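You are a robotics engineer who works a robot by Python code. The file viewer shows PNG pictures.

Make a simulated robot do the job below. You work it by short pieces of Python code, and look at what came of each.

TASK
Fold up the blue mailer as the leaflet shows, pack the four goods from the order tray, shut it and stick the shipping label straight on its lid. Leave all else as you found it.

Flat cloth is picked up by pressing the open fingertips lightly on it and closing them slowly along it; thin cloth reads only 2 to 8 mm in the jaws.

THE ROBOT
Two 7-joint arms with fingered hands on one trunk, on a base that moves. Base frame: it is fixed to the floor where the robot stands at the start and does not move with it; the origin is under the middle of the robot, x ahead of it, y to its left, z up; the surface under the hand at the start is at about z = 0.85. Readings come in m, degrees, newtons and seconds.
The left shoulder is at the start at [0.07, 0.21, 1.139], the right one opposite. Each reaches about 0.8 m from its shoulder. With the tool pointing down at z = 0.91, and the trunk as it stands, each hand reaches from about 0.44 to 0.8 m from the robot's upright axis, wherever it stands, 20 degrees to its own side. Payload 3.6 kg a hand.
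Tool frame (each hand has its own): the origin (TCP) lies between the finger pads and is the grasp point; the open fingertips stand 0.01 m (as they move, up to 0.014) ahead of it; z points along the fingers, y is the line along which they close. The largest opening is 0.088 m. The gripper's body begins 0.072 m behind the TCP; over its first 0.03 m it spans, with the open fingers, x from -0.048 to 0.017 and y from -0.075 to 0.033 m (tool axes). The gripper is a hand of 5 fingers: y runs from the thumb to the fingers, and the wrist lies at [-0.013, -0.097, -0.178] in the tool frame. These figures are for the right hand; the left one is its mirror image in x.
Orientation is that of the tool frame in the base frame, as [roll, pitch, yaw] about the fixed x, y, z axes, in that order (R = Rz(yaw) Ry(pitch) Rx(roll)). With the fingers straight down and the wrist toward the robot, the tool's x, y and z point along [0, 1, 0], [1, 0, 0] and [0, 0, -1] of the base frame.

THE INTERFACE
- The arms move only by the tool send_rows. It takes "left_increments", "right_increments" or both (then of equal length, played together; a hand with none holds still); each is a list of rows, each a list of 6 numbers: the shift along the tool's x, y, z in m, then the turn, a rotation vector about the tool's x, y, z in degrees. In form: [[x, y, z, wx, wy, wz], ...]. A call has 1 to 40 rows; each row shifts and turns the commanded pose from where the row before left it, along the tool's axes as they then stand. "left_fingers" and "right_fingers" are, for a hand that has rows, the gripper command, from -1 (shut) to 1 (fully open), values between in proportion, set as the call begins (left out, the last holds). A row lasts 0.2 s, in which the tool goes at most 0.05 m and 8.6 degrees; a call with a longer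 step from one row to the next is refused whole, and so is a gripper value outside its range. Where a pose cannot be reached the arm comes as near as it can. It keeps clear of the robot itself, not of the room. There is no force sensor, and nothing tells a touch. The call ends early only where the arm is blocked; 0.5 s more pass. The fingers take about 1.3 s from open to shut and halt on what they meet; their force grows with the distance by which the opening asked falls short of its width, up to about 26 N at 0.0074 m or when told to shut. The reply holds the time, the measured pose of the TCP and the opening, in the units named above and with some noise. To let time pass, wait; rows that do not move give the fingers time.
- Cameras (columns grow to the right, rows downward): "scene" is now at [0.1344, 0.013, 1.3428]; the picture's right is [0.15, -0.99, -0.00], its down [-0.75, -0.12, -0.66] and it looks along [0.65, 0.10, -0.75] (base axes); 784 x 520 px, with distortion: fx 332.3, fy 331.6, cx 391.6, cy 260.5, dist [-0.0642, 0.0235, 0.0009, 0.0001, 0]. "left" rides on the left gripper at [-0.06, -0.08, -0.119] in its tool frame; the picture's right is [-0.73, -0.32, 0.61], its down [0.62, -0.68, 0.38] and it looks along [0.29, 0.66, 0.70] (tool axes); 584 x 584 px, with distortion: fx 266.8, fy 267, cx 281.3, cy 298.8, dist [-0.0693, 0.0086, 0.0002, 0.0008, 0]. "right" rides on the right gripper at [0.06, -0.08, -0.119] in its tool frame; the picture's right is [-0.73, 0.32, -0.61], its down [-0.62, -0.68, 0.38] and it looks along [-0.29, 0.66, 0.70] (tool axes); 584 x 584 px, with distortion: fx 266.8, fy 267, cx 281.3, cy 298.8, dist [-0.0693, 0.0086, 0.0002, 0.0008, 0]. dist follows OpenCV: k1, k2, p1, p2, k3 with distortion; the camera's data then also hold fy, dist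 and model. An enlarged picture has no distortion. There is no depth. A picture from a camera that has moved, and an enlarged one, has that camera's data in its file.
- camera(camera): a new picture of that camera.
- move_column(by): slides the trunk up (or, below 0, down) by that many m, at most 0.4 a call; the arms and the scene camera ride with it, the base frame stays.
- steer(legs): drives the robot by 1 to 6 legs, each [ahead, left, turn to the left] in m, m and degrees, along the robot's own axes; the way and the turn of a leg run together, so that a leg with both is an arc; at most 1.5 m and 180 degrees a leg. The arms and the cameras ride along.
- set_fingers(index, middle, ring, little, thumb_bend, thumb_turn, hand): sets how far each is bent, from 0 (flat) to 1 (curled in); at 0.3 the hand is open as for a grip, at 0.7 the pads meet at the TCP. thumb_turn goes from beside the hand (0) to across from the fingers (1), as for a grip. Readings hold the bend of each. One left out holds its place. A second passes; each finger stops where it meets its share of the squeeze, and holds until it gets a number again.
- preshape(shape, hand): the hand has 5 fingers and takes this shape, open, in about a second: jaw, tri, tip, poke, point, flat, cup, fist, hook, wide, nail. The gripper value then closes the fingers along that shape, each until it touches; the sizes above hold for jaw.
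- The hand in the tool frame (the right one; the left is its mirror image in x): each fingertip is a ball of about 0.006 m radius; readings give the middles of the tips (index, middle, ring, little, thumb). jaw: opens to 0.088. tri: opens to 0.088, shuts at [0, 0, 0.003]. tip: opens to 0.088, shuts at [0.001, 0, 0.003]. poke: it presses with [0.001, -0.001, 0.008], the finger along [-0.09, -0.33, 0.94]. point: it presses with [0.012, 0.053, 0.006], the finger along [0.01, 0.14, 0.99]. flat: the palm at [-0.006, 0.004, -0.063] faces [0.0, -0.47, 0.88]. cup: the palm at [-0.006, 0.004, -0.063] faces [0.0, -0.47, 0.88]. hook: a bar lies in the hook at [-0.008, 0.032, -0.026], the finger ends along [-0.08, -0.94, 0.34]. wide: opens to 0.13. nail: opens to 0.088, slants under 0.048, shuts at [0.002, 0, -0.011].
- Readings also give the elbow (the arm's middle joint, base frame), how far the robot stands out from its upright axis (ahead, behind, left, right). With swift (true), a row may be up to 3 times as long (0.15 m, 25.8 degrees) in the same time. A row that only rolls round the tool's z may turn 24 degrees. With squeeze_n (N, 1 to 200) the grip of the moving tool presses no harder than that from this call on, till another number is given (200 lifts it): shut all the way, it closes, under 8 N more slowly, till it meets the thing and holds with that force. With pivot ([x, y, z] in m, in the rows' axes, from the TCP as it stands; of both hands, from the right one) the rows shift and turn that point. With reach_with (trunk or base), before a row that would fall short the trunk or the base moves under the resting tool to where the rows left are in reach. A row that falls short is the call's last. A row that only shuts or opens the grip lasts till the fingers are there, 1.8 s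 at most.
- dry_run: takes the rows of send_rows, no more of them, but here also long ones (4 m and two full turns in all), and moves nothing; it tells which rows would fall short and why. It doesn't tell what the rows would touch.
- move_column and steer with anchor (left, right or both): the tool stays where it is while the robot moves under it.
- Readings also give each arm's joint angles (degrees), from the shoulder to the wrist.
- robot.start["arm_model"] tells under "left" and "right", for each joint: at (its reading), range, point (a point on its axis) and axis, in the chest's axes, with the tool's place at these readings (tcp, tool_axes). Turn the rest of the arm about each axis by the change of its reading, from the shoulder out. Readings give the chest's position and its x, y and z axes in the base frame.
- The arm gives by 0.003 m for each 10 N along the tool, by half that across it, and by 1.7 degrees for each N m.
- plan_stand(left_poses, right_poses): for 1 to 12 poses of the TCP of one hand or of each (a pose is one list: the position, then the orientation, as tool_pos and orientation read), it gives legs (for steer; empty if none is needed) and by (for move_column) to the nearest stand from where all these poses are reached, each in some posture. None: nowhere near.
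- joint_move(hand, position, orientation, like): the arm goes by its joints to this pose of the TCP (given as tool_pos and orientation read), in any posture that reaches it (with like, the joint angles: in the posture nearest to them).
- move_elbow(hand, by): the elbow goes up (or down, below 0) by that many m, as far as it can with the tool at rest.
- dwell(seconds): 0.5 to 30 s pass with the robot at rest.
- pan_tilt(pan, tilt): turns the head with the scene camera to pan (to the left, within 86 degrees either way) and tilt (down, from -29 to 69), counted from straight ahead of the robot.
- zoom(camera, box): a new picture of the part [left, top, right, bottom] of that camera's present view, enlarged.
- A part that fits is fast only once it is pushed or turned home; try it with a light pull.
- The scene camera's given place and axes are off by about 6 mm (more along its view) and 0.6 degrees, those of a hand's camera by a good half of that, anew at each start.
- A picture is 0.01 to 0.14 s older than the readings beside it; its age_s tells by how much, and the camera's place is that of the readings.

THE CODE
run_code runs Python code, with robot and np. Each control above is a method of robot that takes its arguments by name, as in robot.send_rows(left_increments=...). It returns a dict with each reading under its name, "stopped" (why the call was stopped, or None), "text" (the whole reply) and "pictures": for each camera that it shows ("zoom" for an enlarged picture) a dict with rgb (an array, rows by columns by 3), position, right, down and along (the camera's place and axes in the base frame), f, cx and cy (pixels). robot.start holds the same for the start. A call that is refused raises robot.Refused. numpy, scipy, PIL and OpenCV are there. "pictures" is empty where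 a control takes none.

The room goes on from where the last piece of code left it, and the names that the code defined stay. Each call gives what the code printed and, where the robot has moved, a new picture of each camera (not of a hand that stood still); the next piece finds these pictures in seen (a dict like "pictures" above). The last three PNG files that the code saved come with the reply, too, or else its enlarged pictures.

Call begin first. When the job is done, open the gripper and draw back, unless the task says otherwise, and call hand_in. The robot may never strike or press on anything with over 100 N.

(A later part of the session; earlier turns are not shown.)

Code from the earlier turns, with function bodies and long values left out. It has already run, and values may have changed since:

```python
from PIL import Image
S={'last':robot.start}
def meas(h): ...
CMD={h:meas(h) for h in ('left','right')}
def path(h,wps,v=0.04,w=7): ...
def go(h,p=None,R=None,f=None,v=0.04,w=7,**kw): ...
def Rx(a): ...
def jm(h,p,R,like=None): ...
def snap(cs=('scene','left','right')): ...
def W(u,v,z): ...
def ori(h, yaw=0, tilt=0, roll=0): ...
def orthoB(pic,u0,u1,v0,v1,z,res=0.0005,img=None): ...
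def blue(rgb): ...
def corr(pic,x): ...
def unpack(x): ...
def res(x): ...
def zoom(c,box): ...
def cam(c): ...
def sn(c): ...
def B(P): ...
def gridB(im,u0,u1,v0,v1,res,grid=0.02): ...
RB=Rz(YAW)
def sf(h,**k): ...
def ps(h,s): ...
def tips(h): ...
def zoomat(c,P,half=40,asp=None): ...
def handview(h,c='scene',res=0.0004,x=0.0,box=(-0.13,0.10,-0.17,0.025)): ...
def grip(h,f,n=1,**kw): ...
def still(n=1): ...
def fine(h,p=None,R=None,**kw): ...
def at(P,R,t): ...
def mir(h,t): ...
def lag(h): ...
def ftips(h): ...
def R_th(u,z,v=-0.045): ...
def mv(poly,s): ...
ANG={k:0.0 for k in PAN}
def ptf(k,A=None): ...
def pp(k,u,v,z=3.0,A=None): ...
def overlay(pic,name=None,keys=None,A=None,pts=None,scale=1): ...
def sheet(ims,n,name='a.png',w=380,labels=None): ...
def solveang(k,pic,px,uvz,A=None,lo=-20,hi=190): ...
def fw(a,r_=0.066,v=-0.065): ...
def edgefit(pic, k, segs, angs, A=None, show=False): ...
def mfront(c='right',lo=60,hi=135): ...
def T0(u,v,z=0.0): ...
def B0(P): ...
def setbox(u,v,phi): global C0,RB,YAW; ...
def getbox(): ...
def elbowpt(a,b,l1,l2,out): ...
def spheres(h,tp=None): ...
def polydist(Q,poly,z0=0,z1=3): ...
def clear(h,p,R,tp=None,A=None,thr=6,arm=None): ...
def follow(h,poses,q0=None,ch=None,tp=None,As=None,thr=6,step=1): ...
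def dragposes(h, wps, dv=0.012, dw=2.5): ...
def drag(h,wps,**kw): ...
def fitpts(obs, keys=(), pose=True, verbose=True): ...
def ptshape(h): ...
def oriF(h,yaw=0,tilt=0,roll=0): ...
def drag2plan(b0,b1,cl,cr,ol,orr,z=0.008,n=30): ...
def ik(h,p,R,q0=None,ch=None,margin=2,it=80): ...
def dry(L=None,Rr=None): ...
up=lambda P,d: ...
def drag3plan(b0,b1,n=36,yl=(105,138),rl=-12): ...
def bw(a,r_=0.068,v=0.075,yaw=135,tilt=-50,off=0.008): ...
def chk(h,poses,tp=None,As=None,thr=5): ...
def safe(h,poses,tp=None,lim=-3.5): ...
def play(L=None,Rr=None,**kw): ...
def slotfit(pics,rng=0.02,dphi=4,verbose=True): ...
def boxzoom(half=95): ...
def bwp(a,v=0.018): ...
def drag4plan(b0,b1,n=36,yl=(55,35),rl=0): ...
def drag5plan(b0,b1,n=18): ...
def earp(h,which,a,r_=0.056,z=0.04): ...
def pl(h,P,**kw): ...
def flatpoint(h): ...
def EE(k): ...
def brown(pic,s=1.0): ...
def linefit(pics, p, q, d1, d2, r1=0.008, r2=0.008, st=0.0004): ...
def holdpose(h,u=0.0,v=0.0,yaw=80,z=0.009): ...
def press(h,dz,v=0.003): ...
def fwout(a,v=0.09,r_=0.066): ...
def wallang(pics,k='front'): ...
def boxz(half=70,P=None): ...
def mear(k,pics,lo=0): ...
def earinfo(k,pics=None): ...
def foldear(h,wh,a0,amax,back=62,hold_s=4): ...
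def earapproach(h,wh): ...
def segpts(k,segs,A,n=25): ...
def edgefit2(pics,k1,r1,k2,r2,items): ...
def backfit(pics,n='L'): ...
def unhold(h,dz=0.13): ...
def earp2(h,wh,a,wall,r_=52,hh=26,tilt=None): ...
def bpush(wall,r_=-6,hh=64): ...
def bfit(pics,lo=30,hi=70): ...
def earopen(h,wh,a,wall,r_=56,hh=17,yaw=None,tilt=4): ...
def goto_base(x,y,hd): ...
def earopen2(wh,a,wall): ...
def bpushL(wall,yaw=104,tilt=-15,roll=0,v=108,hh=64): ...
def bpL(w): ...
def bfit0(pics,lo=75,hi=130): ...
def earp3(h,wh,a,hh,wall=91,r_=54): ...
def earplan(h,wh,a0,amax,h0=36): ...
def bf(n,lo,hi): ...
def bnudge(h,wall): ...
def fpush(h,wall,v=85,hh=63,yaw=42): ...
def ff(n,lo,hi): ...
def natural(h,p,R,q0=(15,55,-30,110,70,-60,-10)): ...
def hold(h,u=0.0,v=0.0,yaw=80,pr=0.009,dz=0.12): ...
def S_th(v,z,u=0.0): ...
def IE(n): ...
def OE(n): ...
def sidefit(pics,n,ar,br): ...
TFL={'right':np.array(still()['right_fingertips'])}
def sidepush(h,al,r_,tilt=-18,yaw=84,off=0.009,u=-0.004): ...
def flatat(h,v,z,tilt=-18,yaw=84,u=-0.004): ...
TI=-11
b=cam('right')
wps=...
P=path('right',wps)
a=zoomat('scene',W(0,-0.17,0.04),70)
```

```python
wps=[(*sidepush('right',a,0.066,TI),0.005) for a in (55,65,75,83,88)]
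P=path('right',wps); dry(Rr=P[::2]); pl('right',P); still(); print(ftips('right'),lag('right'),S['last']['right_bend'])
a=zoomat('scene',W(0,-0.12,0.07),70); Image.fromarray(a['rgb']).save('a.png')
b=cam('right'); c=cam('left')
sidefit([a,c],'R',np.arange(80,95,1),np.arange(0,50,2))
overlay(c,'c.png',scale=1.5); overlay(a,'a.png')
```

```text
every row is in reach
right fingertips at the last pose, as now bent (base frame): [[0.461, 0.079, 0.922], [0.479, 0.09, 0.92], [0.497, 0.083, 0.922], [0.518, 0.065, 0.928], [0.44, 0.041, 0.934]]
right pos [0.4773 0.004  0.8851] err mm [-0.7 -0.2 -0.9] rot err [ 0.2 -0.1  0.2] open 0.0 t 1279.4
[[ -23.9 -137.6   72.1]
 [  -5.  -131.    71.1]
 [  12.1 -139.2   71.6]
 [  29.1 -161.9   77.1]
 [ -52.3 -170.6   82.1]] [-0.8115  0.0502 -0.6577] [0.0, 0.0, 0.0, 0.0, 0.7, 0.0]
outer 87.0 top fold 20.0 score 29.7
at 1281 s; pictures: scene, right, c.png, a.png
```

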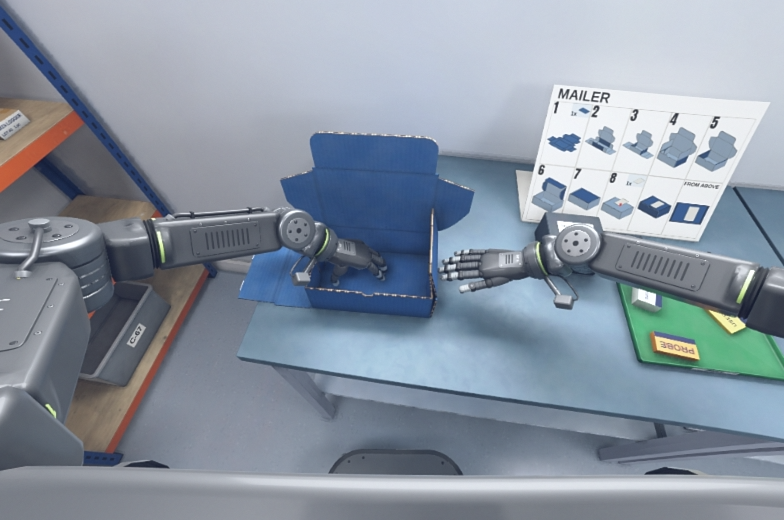

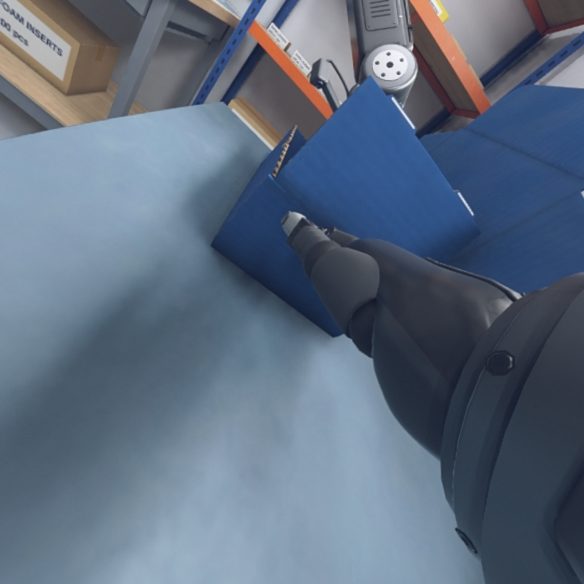

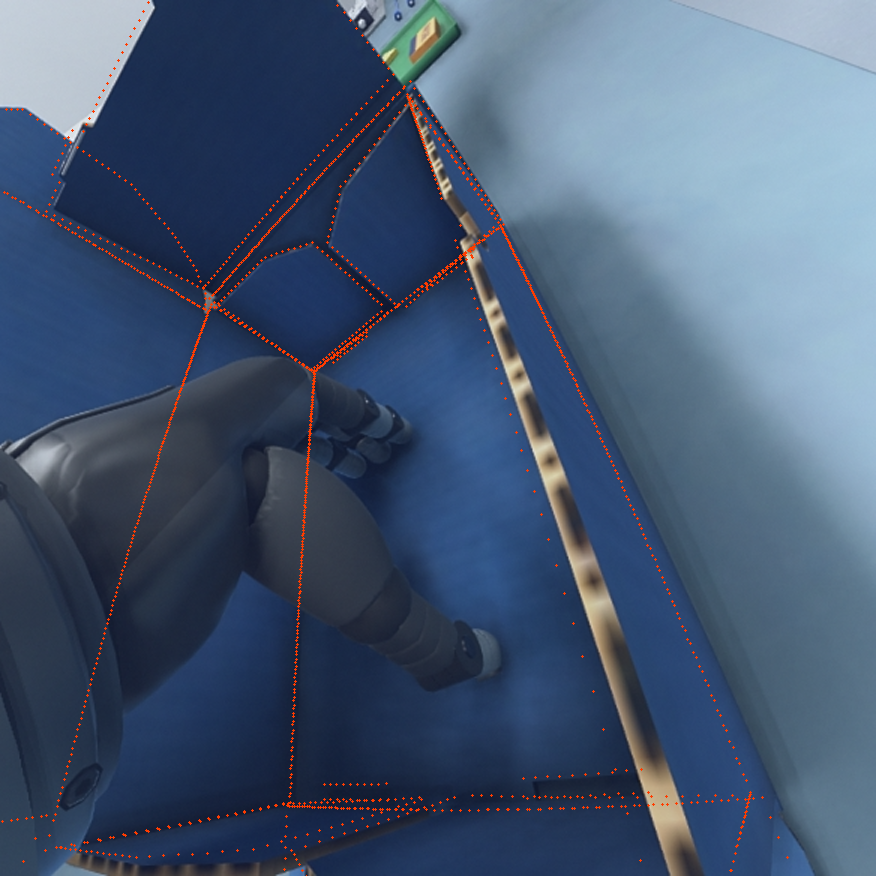

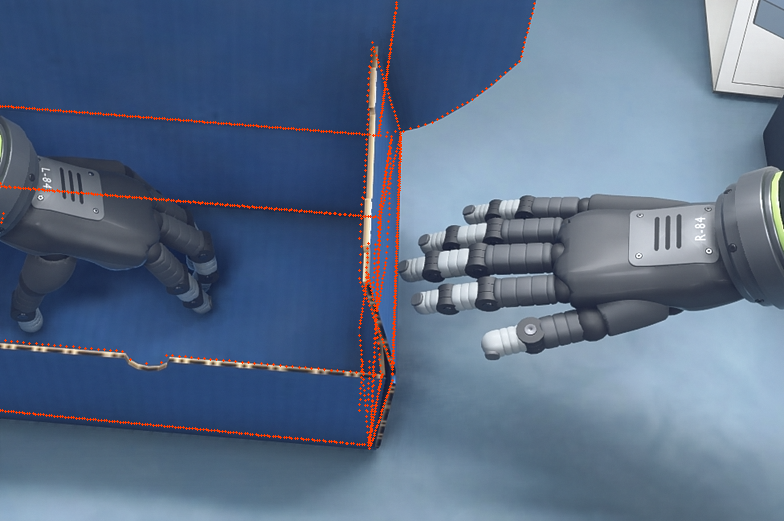

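```python
def Aside(n,b,o=90):
    A=dict(ANG); A['out'+n]=o; A['br'+n]=A['in'+n]=b/2; return A
def inpt(h,b,r,u=-4,off=6,o=90):
    n='L' if h=='left' else 'R'; s=1 if h=='left' else -1
    return pp('in'+n,u,s*(204.5+r),-off,Aside(n,b,o))
def inpush(h,b,r,tilt,yaw=84):
    R=ori(h,yaw,tilt); return (at(inpt(h,b,r),R,TFL[h][1]),R)
seq=[(22,20,-11),(25,45,-11),(40,48,-11),(55,50,-11),(70,50,-8),(85,50,0),(100,50,8),(115,50,18),(130,50,30)]
for b,r_,t in seq:
    ps_=inpush('right',b,r_,t); print(b,np.round(B(inpt('right',b,r_))*1000),chk('right',[ps_],As=[Aside('R',b)],thr=6), chk('left',[meas('left')],As=[Aside('R',b)],thr=12))
dry(Rr=[inpush('right',*s) for s in seq])
print(ftips('left'))
```

```text
22 [  -4. -118.  110.] {'middle-inR': (1.6, 0)} {'index-base': (0.3, 0), 'ring-base': (2.2, 0), 'thumb-base': (-0.6, 0), 'middle-base': (-0.3, 0), 'index-TABLE': (3.3, 0), 'ring-TABLE': (5.2, 0), 'thumb-TABLE': (2.4, 0), 'middle-TABLE': (2.7, 0)}
25 [  -4. -107.  133.] {'middle-inR': (1.7, 0)} {'index-base': (0.3, 0), 'ring-base': (2.2, 0), 'thumb-base': (-0.6, 0), 'middle-base': (-0.3, 0), 'index-TABLE': (3.3, 0), 'ring-TABLE': (5.2, 0), 'thumb-TABLE': (2.4, 0), 'middle-TABLE': (2.7, 0)}
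40 [ -4. -93. 130.] {'middle-inR': (2.2, 0)} {'index-base': (0.3, 0), 'ring-base': (2.2, 0), 'thumb-base': (-0.6, 0), 'middle-base': (-0.3, 0), 'index-TABLE': (3.3, 0), 'ring-TABLE': (5.2, 0), 'thumb-TABLE': (2.4, 0), 'middle-TABLE': (2.7, 0)}
55 [ -4. -80. 123.] {'middle-inR': (2.5, 0)} {'index-base': (0.3, 0), 'ring-base': (2.2, 0), 'thumb-base': (-0.6, 0), 'middle-base': (-0.3, 0), 'index-TABLE': (3.3, 0), 'ring-TABLE': (5.2, 0), 'thumb-TABLE': (2.4, 0), 'middle-TABLE': (2.7, 0)}
70 [ -4. -71. 112.] {'middle-inR': (2.7, 0)} {'index-base': (0.3, 0), 'ring-base': (2.2, 0), 'thumb-base': (-0.6, 0), 'middle-base': (-0.3, 0), 'index-TABLE': (3.3, 0), 'ring-TABLE': (5.2, 0), 'thumb-TABLE': (2.4, 0), 'middle-TABLE': (2.7, 0)}
85 [ -4. -66. 100.] {'index-inR': (5.9, 0), 'ring-inR': (5.1, 0), 'middle-inR': (2.7, 0)} {'index-base': (0.3, 0), 'ring-base': (2.2, 0), 'thumb-base': (-0.6, 0), 'middle-base': (-0.3, 0), 'index-TABLE': (3.3, 0), 'ring-TABLE': (5.2, 0), 'thumb-TABLE': (2.4, 0), 'middle-TABLE': (2.7, 0)}
100 [ -4. -63.  86.] {'index-inR': (5.4, 0), 'ring-inR': (3.9, 0), 'middle-inR': (2.7, 0)} {'index-base': (0.3, 0), 'ring-base': (2.2, 0), 'thumb-base': (-0.6, 0), 'middle-base': (-0.3, 0), 'index-TABLE': (3.3, 0), 'ring-TABLE': (5.2, 0), 'thumb-TABLE': (2.4, 0), 'middle-TABLE': (2.7, 0)}
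115 [ -4. -64.  72.] {'index-inR': (5.2, 0), 'ring-inR': (2.8, 0), 'middle-inR': (2.7, 0)} {'index-base': (0.3, 0), 'ring-base': (2.2, 0), 'thumb-base': (-0.6, 0), 'middle-base': (-0.3, 0), 'index-TABLE': (3.3, 0), 'ring-TABLE': (5.2, 0), 'thumb-TABLE': (2.4, 0), 'middle-TABLE': (2.7, 0)}
130 [ -4. -69.  59.] {'index-inR': (5.1, 0), 'ring-inR': (2.1, 0), 'middle-inR': (2.6, 0)} {'index-base': (0.3, 0), 'ring-base': (2.2, 0), 'thumb-base': (-0.6, 0), 'middle-base': (-0.3, 0), 'index-TABLE': (3.3, 0), 'ring-TABLE': (5.2, 0), 'thumb-TABLE': (2.4, 0), 'middle-TABLE': (2.7, 0)}
every row is in reach
right fingertips at the last pose, as now bent (base frame): [[0.449, 0.143, 0.918], [0.468, 0.148, 0.91], [0.486, 0.146, 0.917], [0.506, 0.137, 0.934], [0.427, 0.122, 0.95]]
[[  0.  -15.    9.3]
 [ 14.8 -11.5   8.7]
 [ 27.5  -8.6  11.2]
 [ 39.9  -1.2  27.9]
 [-19.5  81.2   8.9]]
at 1283 s; pictures: scene
```

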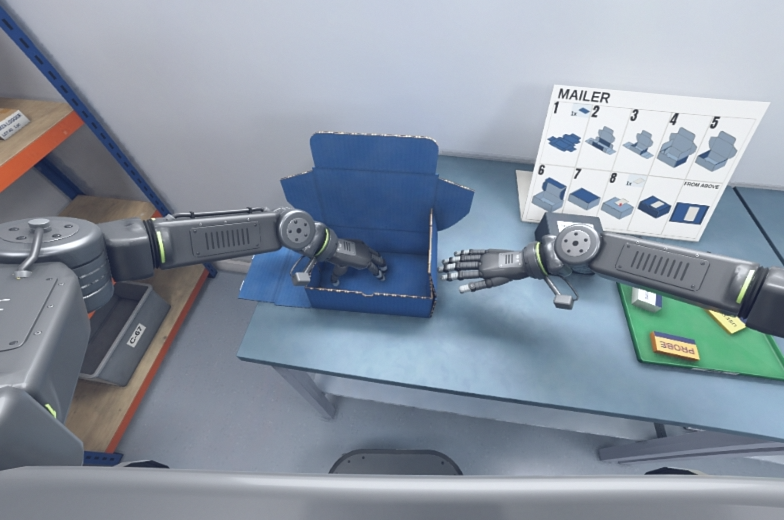

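```python
R=ori('right',84,-11)
wps=[(at(W(-0.004,-0.1300,0.088),R,TFL['right'][1]),R,0.004)]+[(*inpush('right',*s),0.004) for s in [(22,20,-11),(25,45,-11),(40,48,-11),(55,50,-11),(70,50,-8),(85,50,0)]]
P=path('right',wps); pl('right',P); still(); print(ftips('right'),lag('right'),S['last']['right_bend'])
a=zoomat('scene',W(0,-0.10,0.07),70)
b=cam('right'); c=cam('left')
sidefit([a,c],'R',np.arange(80,95,1),np.arange(50,110,2))
overlay(c,'c.png',scale=1.5); overlay(a,'a.png')
```

```text
right pos [0.4651 0.0623 0.9347] err mm [-1.4 -0.9  1. ] rot err [ 0.5 -0.2  0.1] open 0.0 t 1292.2
[[ -24.5  -73.   106.5]
 [  -4.9  -65.4  102.3]
 [  11.5  -74.7  105.7]
 [  28.7  -96.1  115.2]
 [ -52.7 -103.4  123.1]] [-1.4375 -1.0176  0.8834] [0.0, 0.0, 0.0, 0.0, 0.7, 0.0]
outer 89.0 top fold 80.0 score 23.7
at 1294 s; pictures: scene, right, c.png, a.png
```

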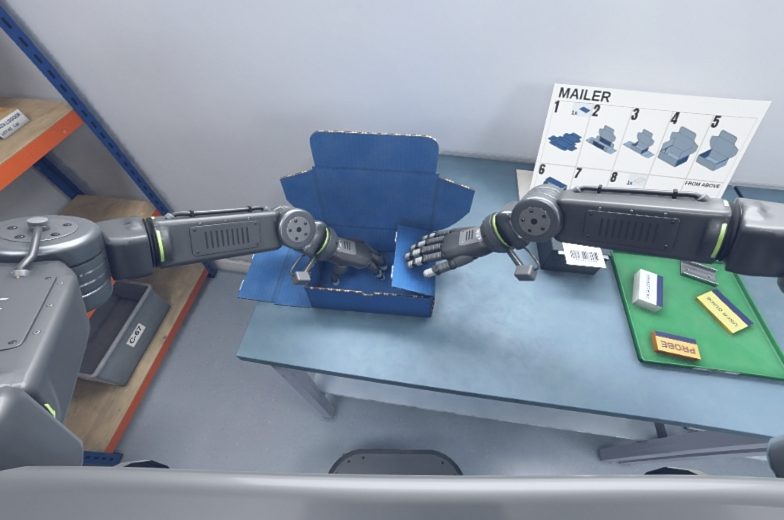

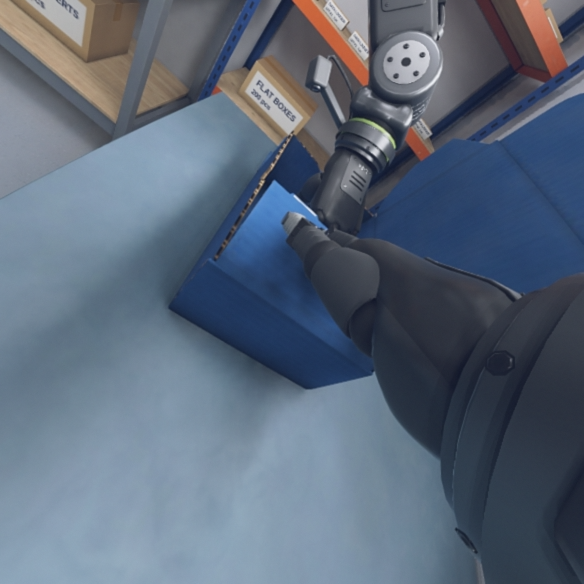

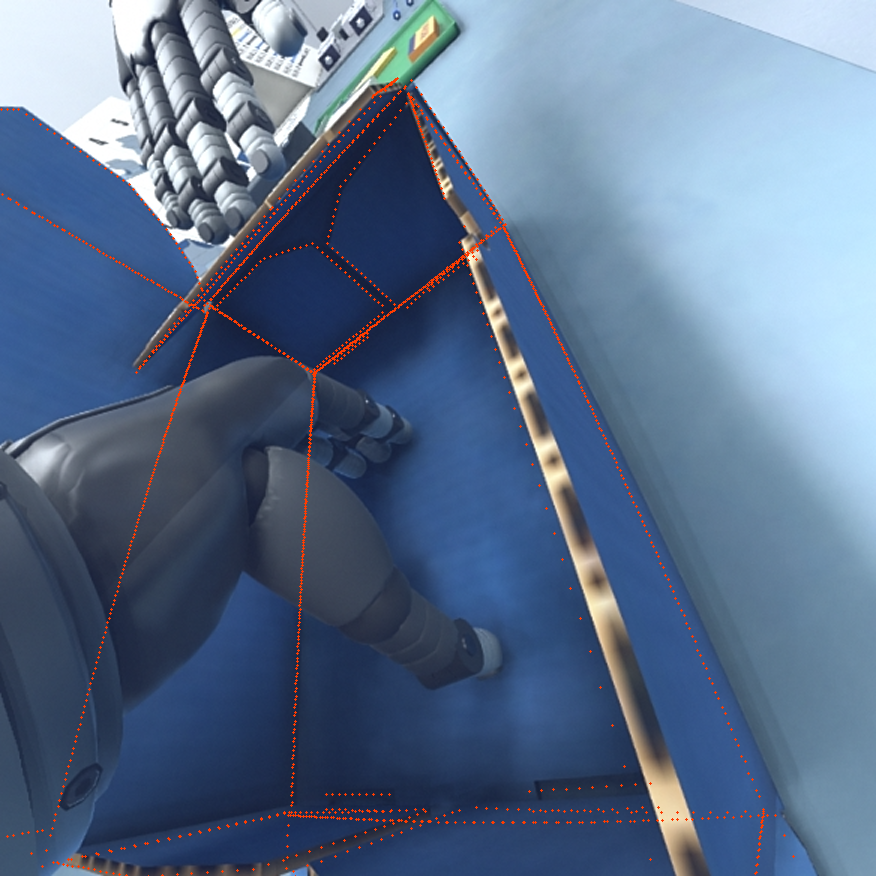

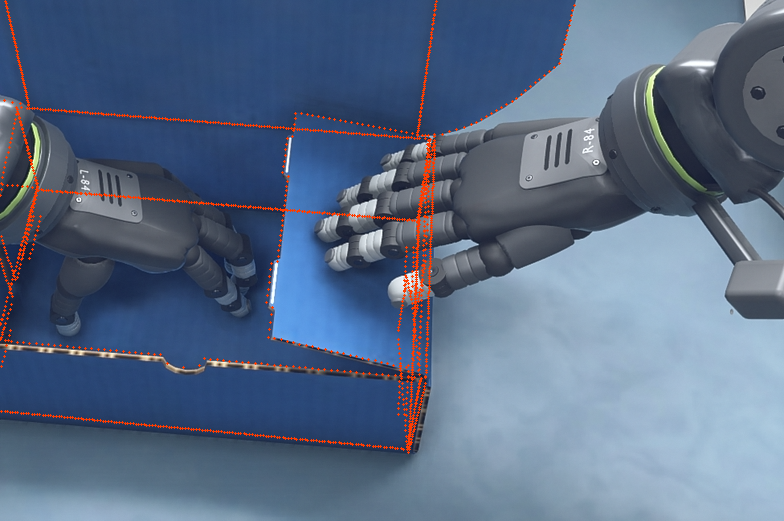

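```python
wps=[(*inpush('right',*s),0.003) for s in [(100,50,8),(112,50,16),(122,50,24)]]
P=path('right',wps,w=3); pl('right',P); still(); print(ftips('right'),lag('right'),S['last']['right_bend'])
a=zoomat('scene',W(0,-0.10,0.07),60)
b=cam('right'); c=cam('left')
sidefit([a,c],'R',np.arange(76,95,1),np.arange(80,140,2))
overlay(c,'c.png',scale=1.5); overlay(a,'a.png'); overlay(b,'b.png',scale=1.5)
```

```text
right pos [0.465  0.0632 0.9387] err mm [-1.6 -0.5  1.2] rot err [ 0.4 -0.2  0.2] open 0.0 t 1298.2
[[-24.1 -70.   75.9]
 [ -5.3 -68.7  67. ]
 [ 11.9 -72.2  74.3]
 [ 29.6 -88.1  90.9]
 [-51.3 -90.9 104.6]] [-1.3602 -0.433   1.199 ] [0.0, 0.02, 0.0, 0.0, 0.7, 0.0]
outer 85.0 top fold 134.0 score 14.5
at 1300 s; pictures: scene, right, c.png, a.png, b.png
```

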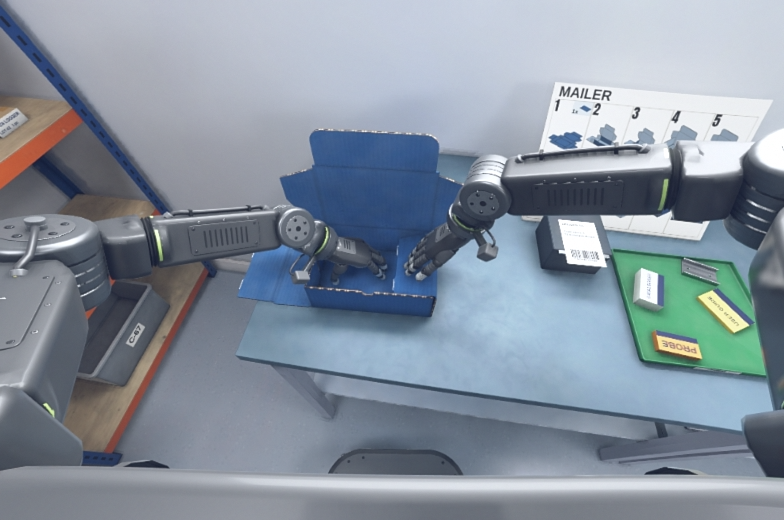

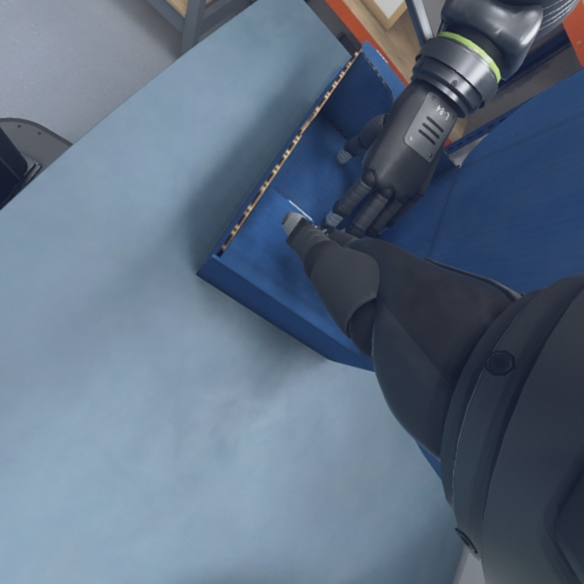

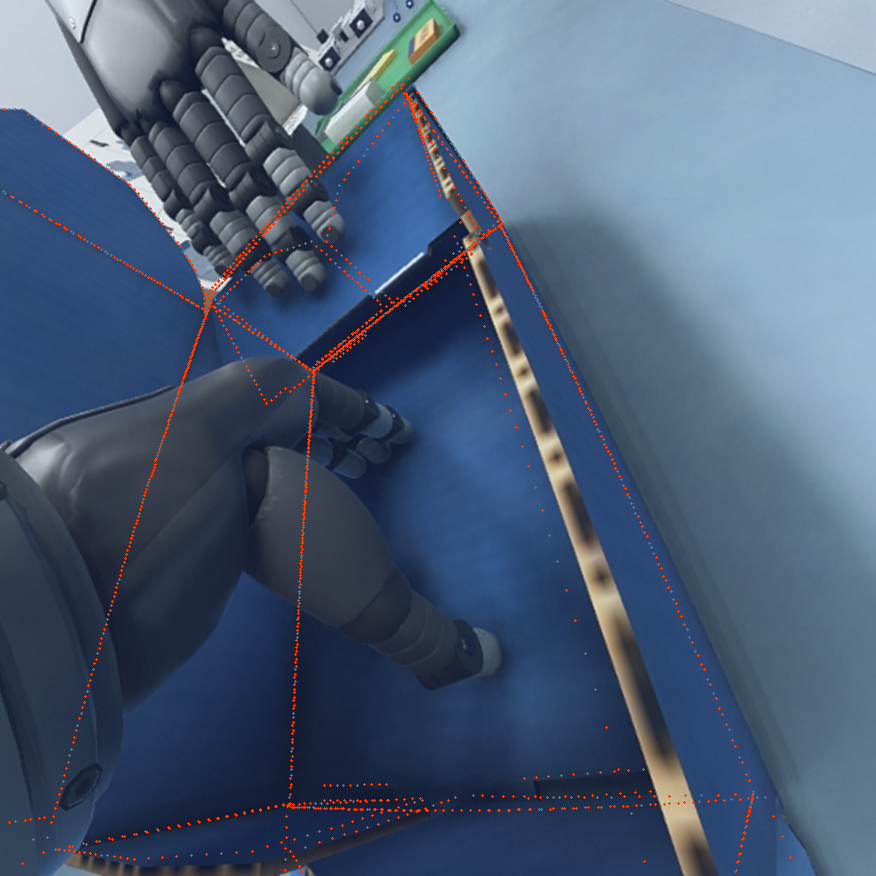

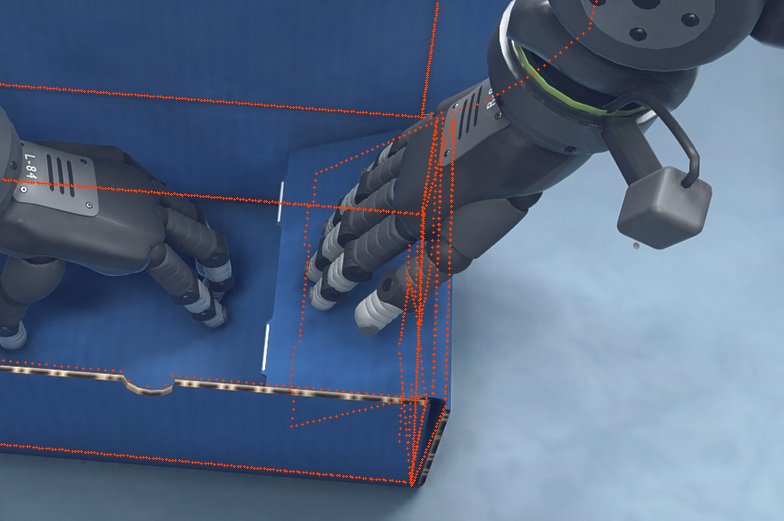

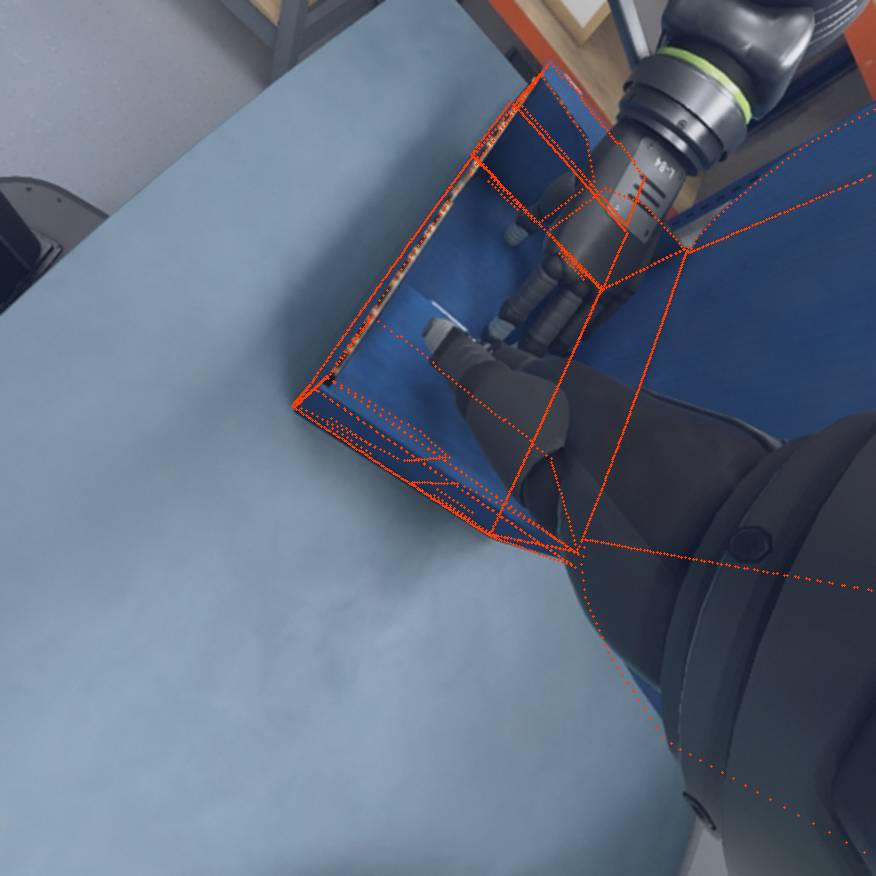

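```python
wps=[(*inpush('right',*s),0.003) for s in [(112,50,16),(100,50,8),(85,50,0)]]
wps+=[(*up(inpush('right',85,50,0),0.05),0.008)]
P=path('right',wps,w=3); pl('right',P); 
p,R=CMD['right']; go('right',p+RB@[0,-0.05,0.03],R); still()
a=zoomat('scene',W(0,-0.10,0.07),60)
b=cam('right'); c=cam('left')
sidefit([a,b,c],'R',np.arange(60,95,1),np.arange(60,130,2))
overlay(c,'c.png',scale=1.5); overlay(a,'a.png'); overlay(b,'b.png',scale=1.5)
```

```text
right pos [0.4657 0.063  0.9851] err mm [-0.8 -0.2  1.4] rot err [-0.   0.1  0.1] open 0.0 t 1305.4
right pos [0.4732 0.0133 1.0151] err mm [-2.5 -0.7  1.4] rot err [0.1 0.  0.2] open 0.0 t 1306.4
outer 67.0 top fold 82.0 score 32.5
at 1308 s; pictures: scene, right, c.png, a.png, b.png
```

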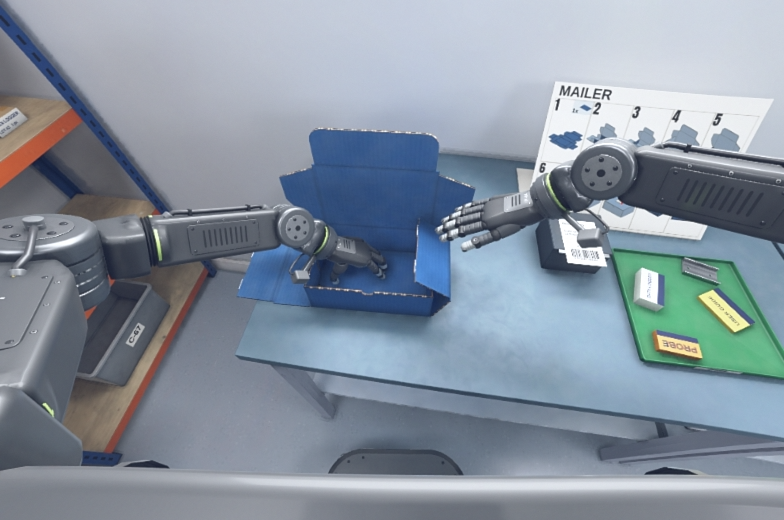

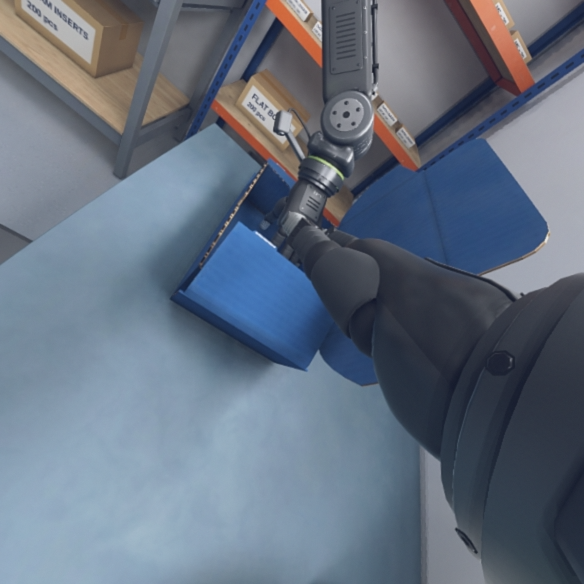

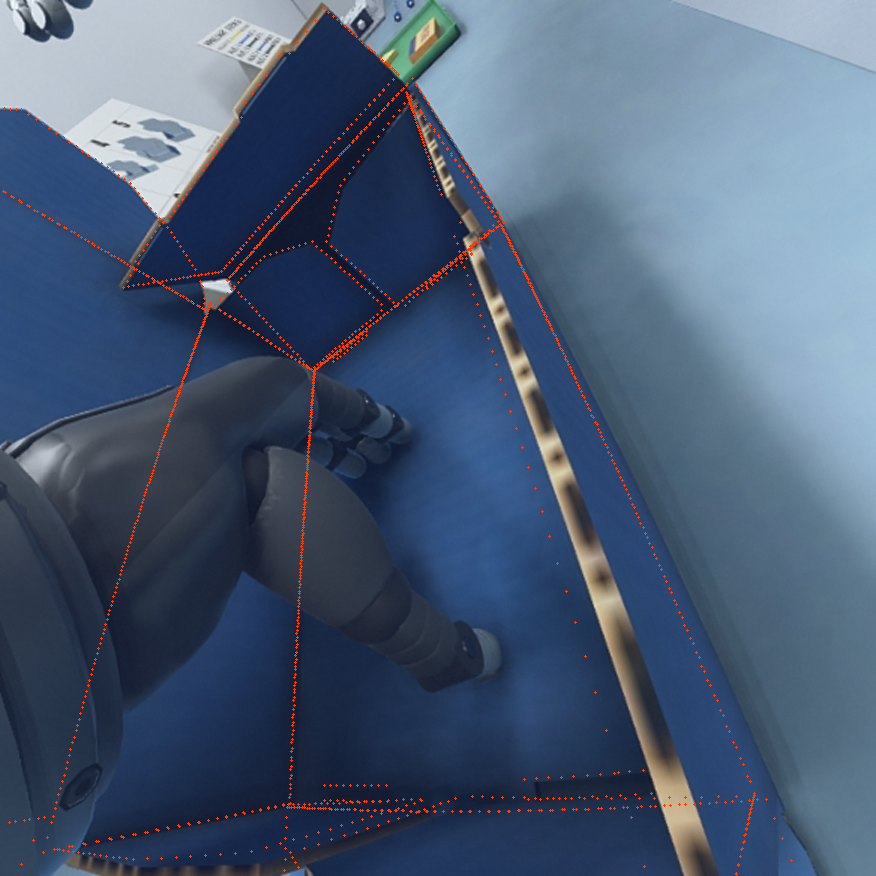

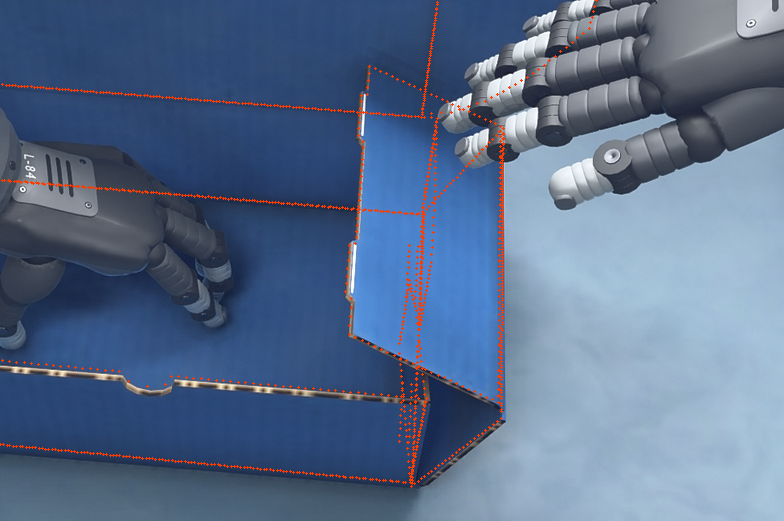

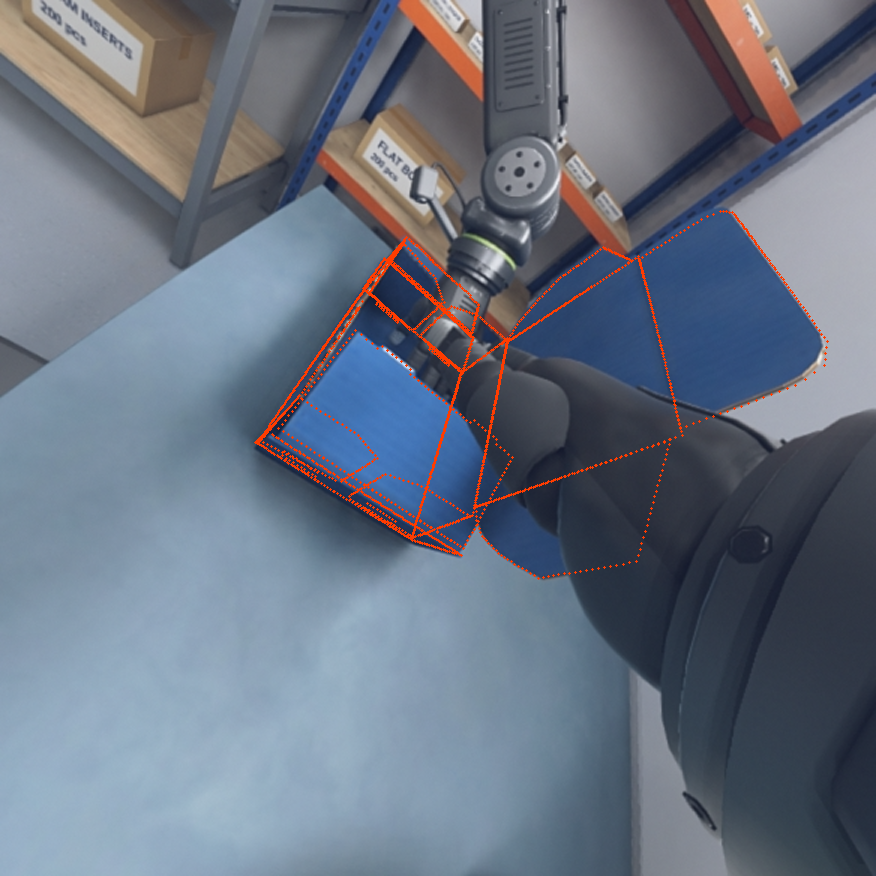

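```python
p,R=CMD['right']; go('right',p+RB@[0,-0.06,0.02],R,quiet=True)
ps('right','jaw'); r=still(); print(r['right_fingertips'])
JO=np.array([[0.005,0.049,0.002],[-0.009,0.05,0.003],[-0.023,0.05,0],[-0.036,0.048,-0.016],[0,-0.05,0.001]])
JS=np.array([[0.005,0.006,0.003],[-0.009,0.006,0.003],[-0.023,0.006,0],[-0.036,0.008,-0.01],[0,-0.007,0.003]])
def jtips(h,sep):
    t=(100-sep)/87; T=JO+(JS-JO)*t; T[:,2]+=0.003*4*t*(1-t); return T*([1,1,1] if h=='right' else [-1,1,1])
def sepf(sep): return float(np.clip((sep-12)/88*2-1,-1,1))
def jawp(h,w,z,tilt,sep,yaw=84,u=-10):
    s=1 if h=='left' else -1; R=ori(h,yaw,tilt); return (at(W(u/1000,s*w/1000,z/1000),R,jtips(h,sep)[4]),R)
JSEQ=[(170,58,-55,100,67,82),(150,58,-55,100,67,82),(129,60,-55,100,89,82),(129,60,-55,72,89,82),(129,60,-22,72,89,100),(129,60,-10,66,89,117),(129,55,0,58,89,135),(129,45,0,48,89,149),(129,38,0,38,89,163),(129,32,0,25,90,180)]
for w,z,t,sep,o,b in JSEQ:
    pz=jawp('right',w,z,t,sep); print((w,z,t,sep),np.round(B(pz[0]+jtips('right',sep)[1]@pz[1].T)*1000),chk('right',[pz],tp=jtips('right',sep),As=[Aside('R',b,o)],thr=8))
dry(Rr=[jawp('right',*s[:4]) for s in JSEQ])
```

```text
[[0.0049, 0.046, 0.0028], [-0.0097, 0.05, 0.0025], [-0.0234, 0.0514, 0.0014], [-0.0363, 0.0464, -0.0159], [0.0001, -0.0501, 0.0011]]
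(170, 58, -55, 100) [   5. -112.  139.] {}
(150, 58, -55, 100) [  5. -92. 139.] {'thumb-outR': (-2.3, 0), 'thumb-brR': (3.4, 0)}
(129, 60, -55, 100) [  5. -71. 141.] {'thumb-outR': (-0.3, 0)}
(129, 60, -55, 72) [  3. -88. 118.] {'thumb-outR': (-0.3, 0)}
(129, 60, -22, 72) [  6. -63.  86.] {'thumb-outR': (-0.3, 0), 'thumb-brR': (5.5, 0), 'index-inR': (-0.5, 0), 'ring-inR': (1.4, 0), 'middle-inR': (-0.9, 0)}
(129, 60, -10, 66) [  6. -65.  70.] {'thumb-outR': (-0.3, 0), 'thumb-brR': (1.6, 0), 'index-inR': (0.3, 0), 'ring-inR': (1.3, 0), 'middle-inR': (-0.5, 0)}
(129, 55, 0, 58) [  5. -72.  54.] {'thumb-outR': (-2.8, 0), 'thumb-brR': (-1.7, 0), 'index-inR': (-0.4, 0), 'ring-inR': (-0.3, 0), 'thumb-inR': (5.2, 0), 'middle-inR': (-1.4, 0)}
(129, 45, 0, 48) [  4. -82.  44.] {'thumb-outR': (-2.1, 0), 'thumb-brR': (-0.1, 0), 'thumb-inR': (6.8, 0), 'little-inR': (3.5, 0), 'ring-inR': (-2.3, 0), 'middle-inR': (-2.6, 0), 'index-inR': (-1.5, 0)}
(129, 38, 0, 38) [  3. -92.  37.] {'thumb-outR': (0.0, 0), 'thumb-brR': (1.0, 0), 'thumb-inR': (7.8, 0), 'little-inR': (0.6, 0), 'ring-inR': (-2.6, 0), 'middle-inR': (-2.1, 0), 'index-inR': (-0.9, 0)}
(129, 32, 0, 25) [   2. -105.   32.] {'index-feR': (0.8, 0), 'middle-feR': (1.8, 0), 'ring-beR': (6.3, 0), 'little-beR': (6.2, 0), 'little-outR': (6.3, 0), 'ring-outR': (6.3, 0), 'thumb-outR': (0.7, 0), 'middle-outR': (7.7, 0), 'thumb-brR': (5.1, 0), 'little-brR': (2.9, 0), 'index-inR': (-0.1, 0), 'ring-inR': (-2.8, 0), 'middle-inR': (-1.4, 0), 'little-inR': (-2.8, 0)}
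every row is in reach
right fingertips at the last pose, as now bent (base frame): [[0.462, 0.147, 0.884], [0.476, 0.153, 0.884], [0.49, 0.155, 0.886], [0.503, 0.152, 0.903], [0.475, 0.052, 0.886]]
at 1313 s; pictures: scene, right
```

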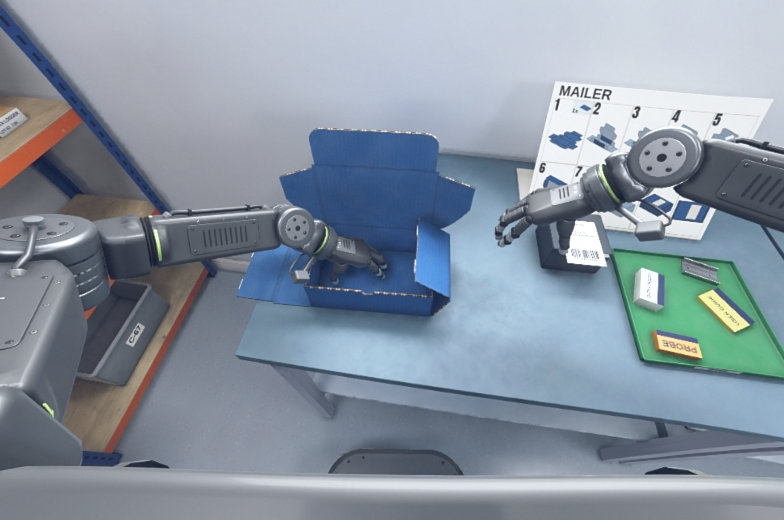

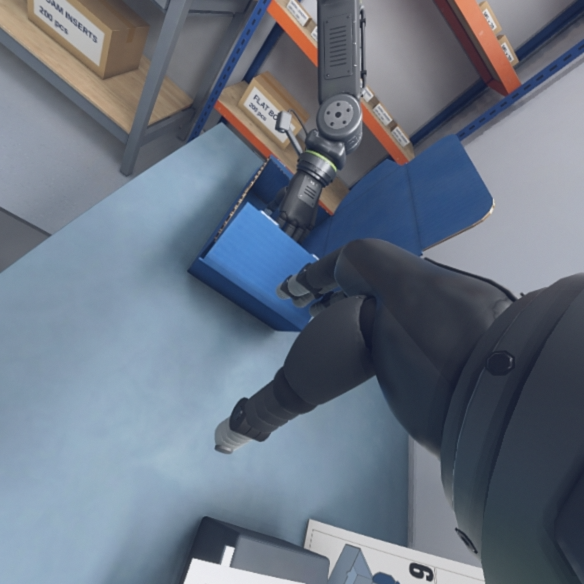

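```python
h='right'
P=path(h,[(*up(jawp(h,185,58,-55,100),0.03),0.025),(*jawp(h,170,58,-55,100),0.015)]); print(chk(h,P)); dry(Rr=P); pl(h,P); fine(h)
P=path(h,[(*jawp(h,150,58,-55,100),0.005),(*jawp(h,131,60,-55,100),0.004)]); pl(h,P); still(); print(ftips(h))
def jstep(h,w,z,t,sep0,sep1,v=0.003,**k):
    # arm first (thumb backs off by half the change), then the fingers close
    P=path(h,[(*jawp(h,w,z,t,sep1,**k),v)],w=3); pl(h,P,quiet=True); grip(h,sepf(sep1),n=2)
for s0,s1 in [(100,86),(86,72)]: jstep(h,131,60,-55,s0,s1)
still(); print(ftips(h))
P=path(h,[(*jawp(h,130,60,t,72),0.005) for t in (-48,-41,-34,-28,-22)],w=3); pl(h,P); still(); print(ftips(h))
a=zoomat('scene',W(0,-0.10,0.07),60)
b=cam('right'); c=cam('left'); ANG.update(Aside('R',100,88))
overlay(c,'c.png',scale=1.5); overlay(a,'a.png'); overlay(b,'b.png',scale=1.5)
```

```text
{}
every row is in reach
right fingertips at the last pose, as now bent (base frame): [[0.47, 0.105, 0.986], [0.484, 0.108, 0.989], [0.498, 0.108, 0.991], [0.512, 0.093, 0.998], [0.48, 0.049, 0.909]]
right pos [0.4769 0.076  0.9483] err mm [-2.3 -0.6 -1.2] rot err [ 0.2 -0.1  0.2] open 0.0857 t 1317.6
right pos [0.4803 0.0763 0.9515] err mm [ 1.1 -0.3  2. ] rot err [ 0.1 -0.1  0.1] open 0.0857 t 1320.1
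right pos [0.4724 0.1156 0.9528] err mm [0.4 0.7 1.3] rot err [ 0.1 -0.1  0.1] open 0.0847 t 1322.7
[[  -8.4  -73.6  138.6]
 [   6.3  -73.1  142.1]
 [  19.   -75.4  142.8]
 [  31.   -92.9  149.7]
 [  -9.1 -129.5   60. ]]
[[  -9.8  -87.9  121.1]
 [   4.3  -89.6  121.8]
 [  17.4  -94.4  122.9]
 [  29.5 -103.1  130.8]
 [  -9.5 -132.2   59.9]]
right pos [0.472  0.1209 0.9289] err mm [0.5 0.9 1.4] rot err [ 0.  -0.1 -0. ] open 0.0561 t 1335.7
[[  -8.3  -66.6   87.3]
 [   5.9  -67.8   87.5]
 [  19.5  -74.9   89.7]
 [  32.2  -78.8   99. ]
 [  -9.1 -128.4   63. ]]
at 1337 s; pictures: scene, right, c.png, a.png, b.png
```

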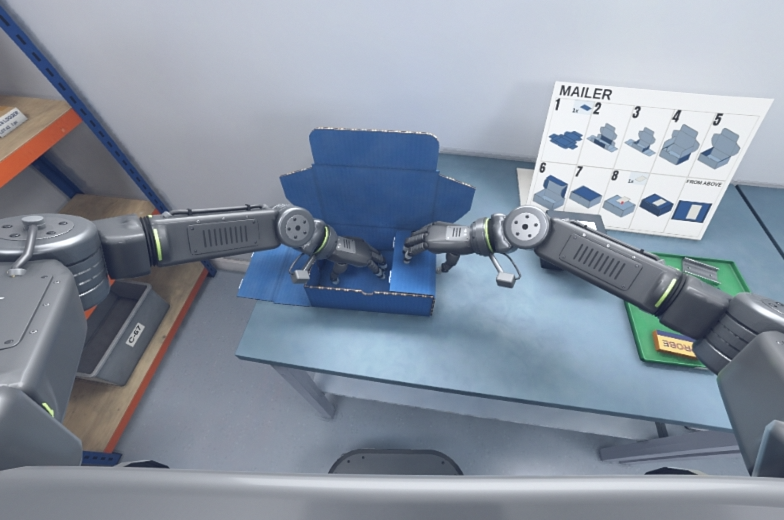

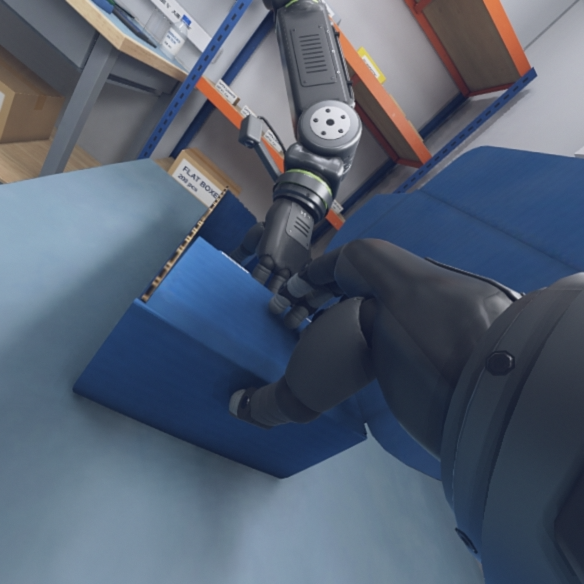

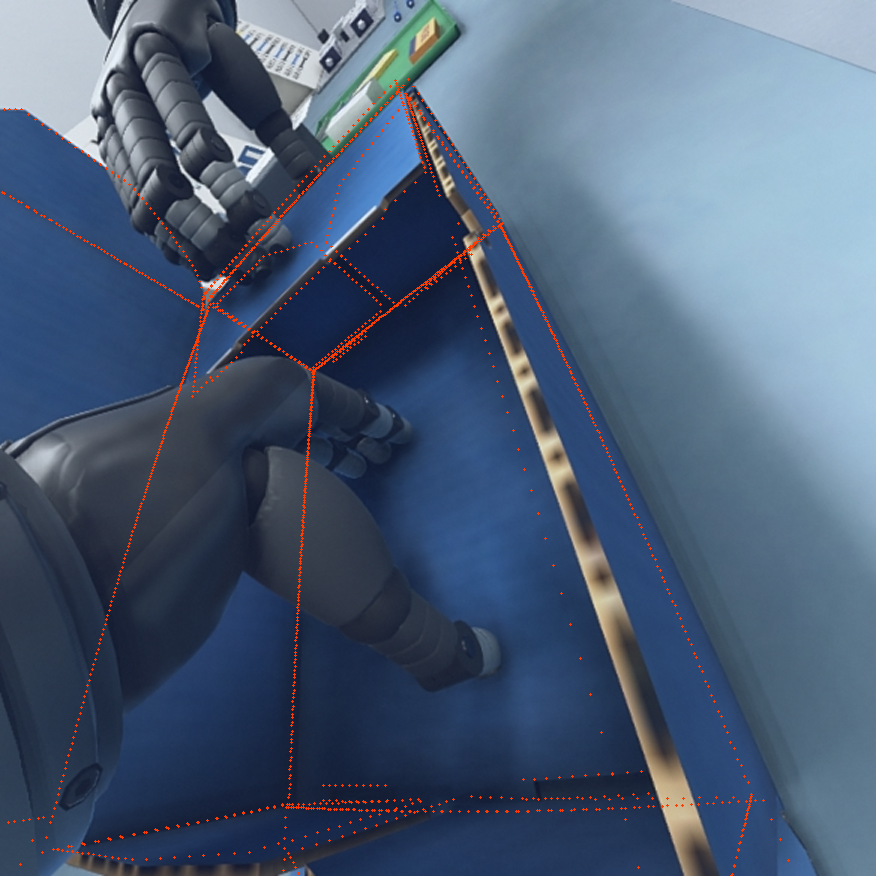

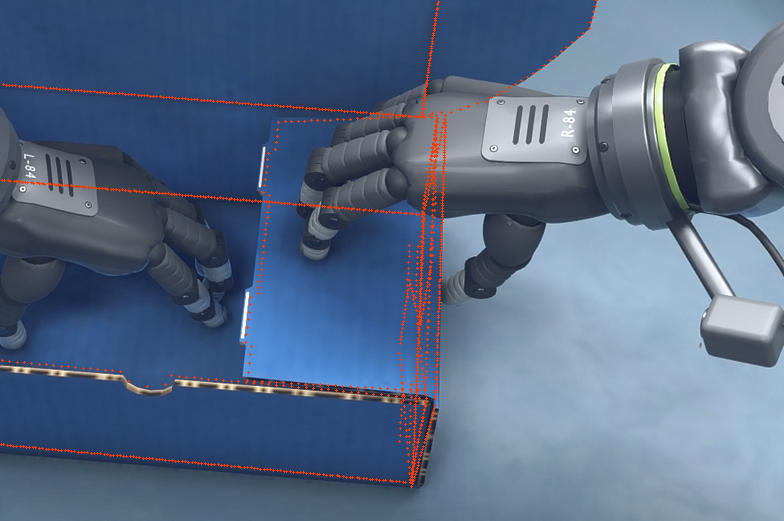

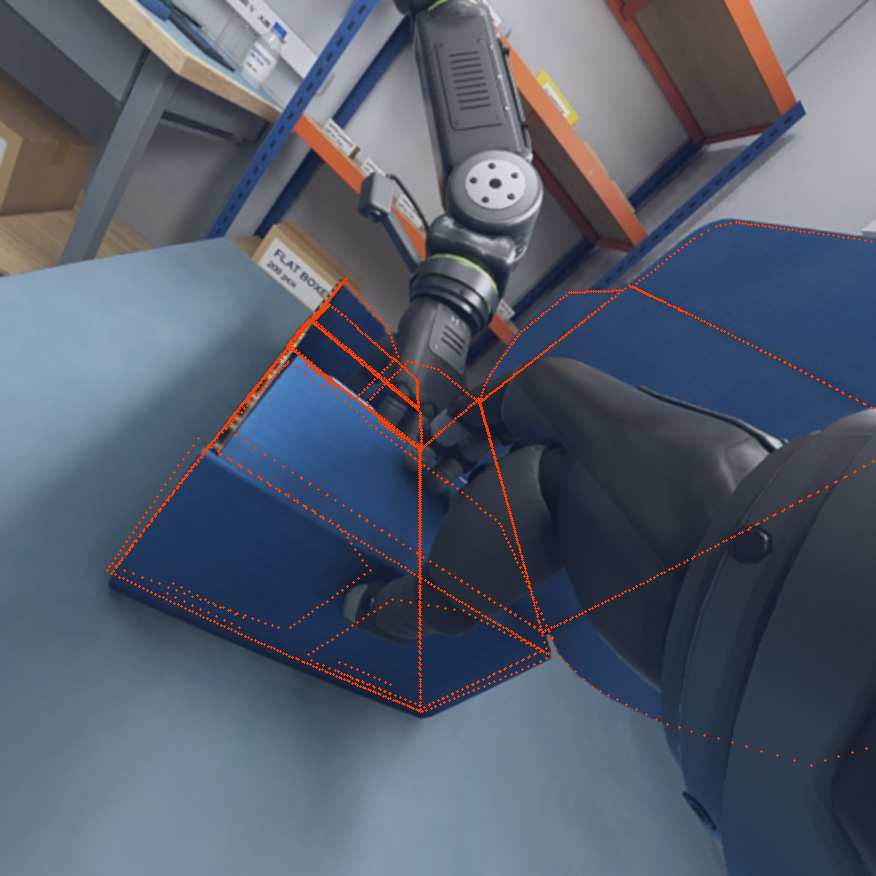

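```python
for (w,z,t,s1) in [(130,58,-13,66),(130,53,-8,60),(130,47,-7,54),(130,42,-6,47)]:
    jstep(h,w,z,t,None,s1); print(ftips(h)[[0,1,2,4]].tolist(),np.round(lag(h),1))
still()
a=zoomat('scene',W(0,-0.10,0.05),50)
b=cam('right'); c=cam('left'); ANG.update(Aside('R',150,89))
overlay(c,'c.png',scale=1.5); Image.fromarray(a['rgb']).save('a.png')
```

```text
[[-7.9, -67.6, 75.9], [7.2, -67.9, 76.0], [21.0, -74.1, 78.1], [-7.9, -126.2, 62.5]] [1.4 1.2 2.3]
[[-8.1, -73.0, 65.0], [6.8, -71.2, 65.8], [19.7, -77.2, 67.7], [-9.1, -126.9, 58.3]] [1.2 1.5 2. ]
[[-8.2, -76.5, 56.5], [5.3, -76.1, 56.7], [18.8, -78.6, 59.3], [-8.4, -125.5, 51.4]] [1.3 2.7 1.5]
[[-8.5, -82.5, 52.0], [4.2, -81.8, 51.6], [18.7, -83.9, 55.2], [-10.4, -127.2, 48.4]] [0.3 1.1 2.7]
at 1352 s; pictures: scene, right, c.png, a.png
```

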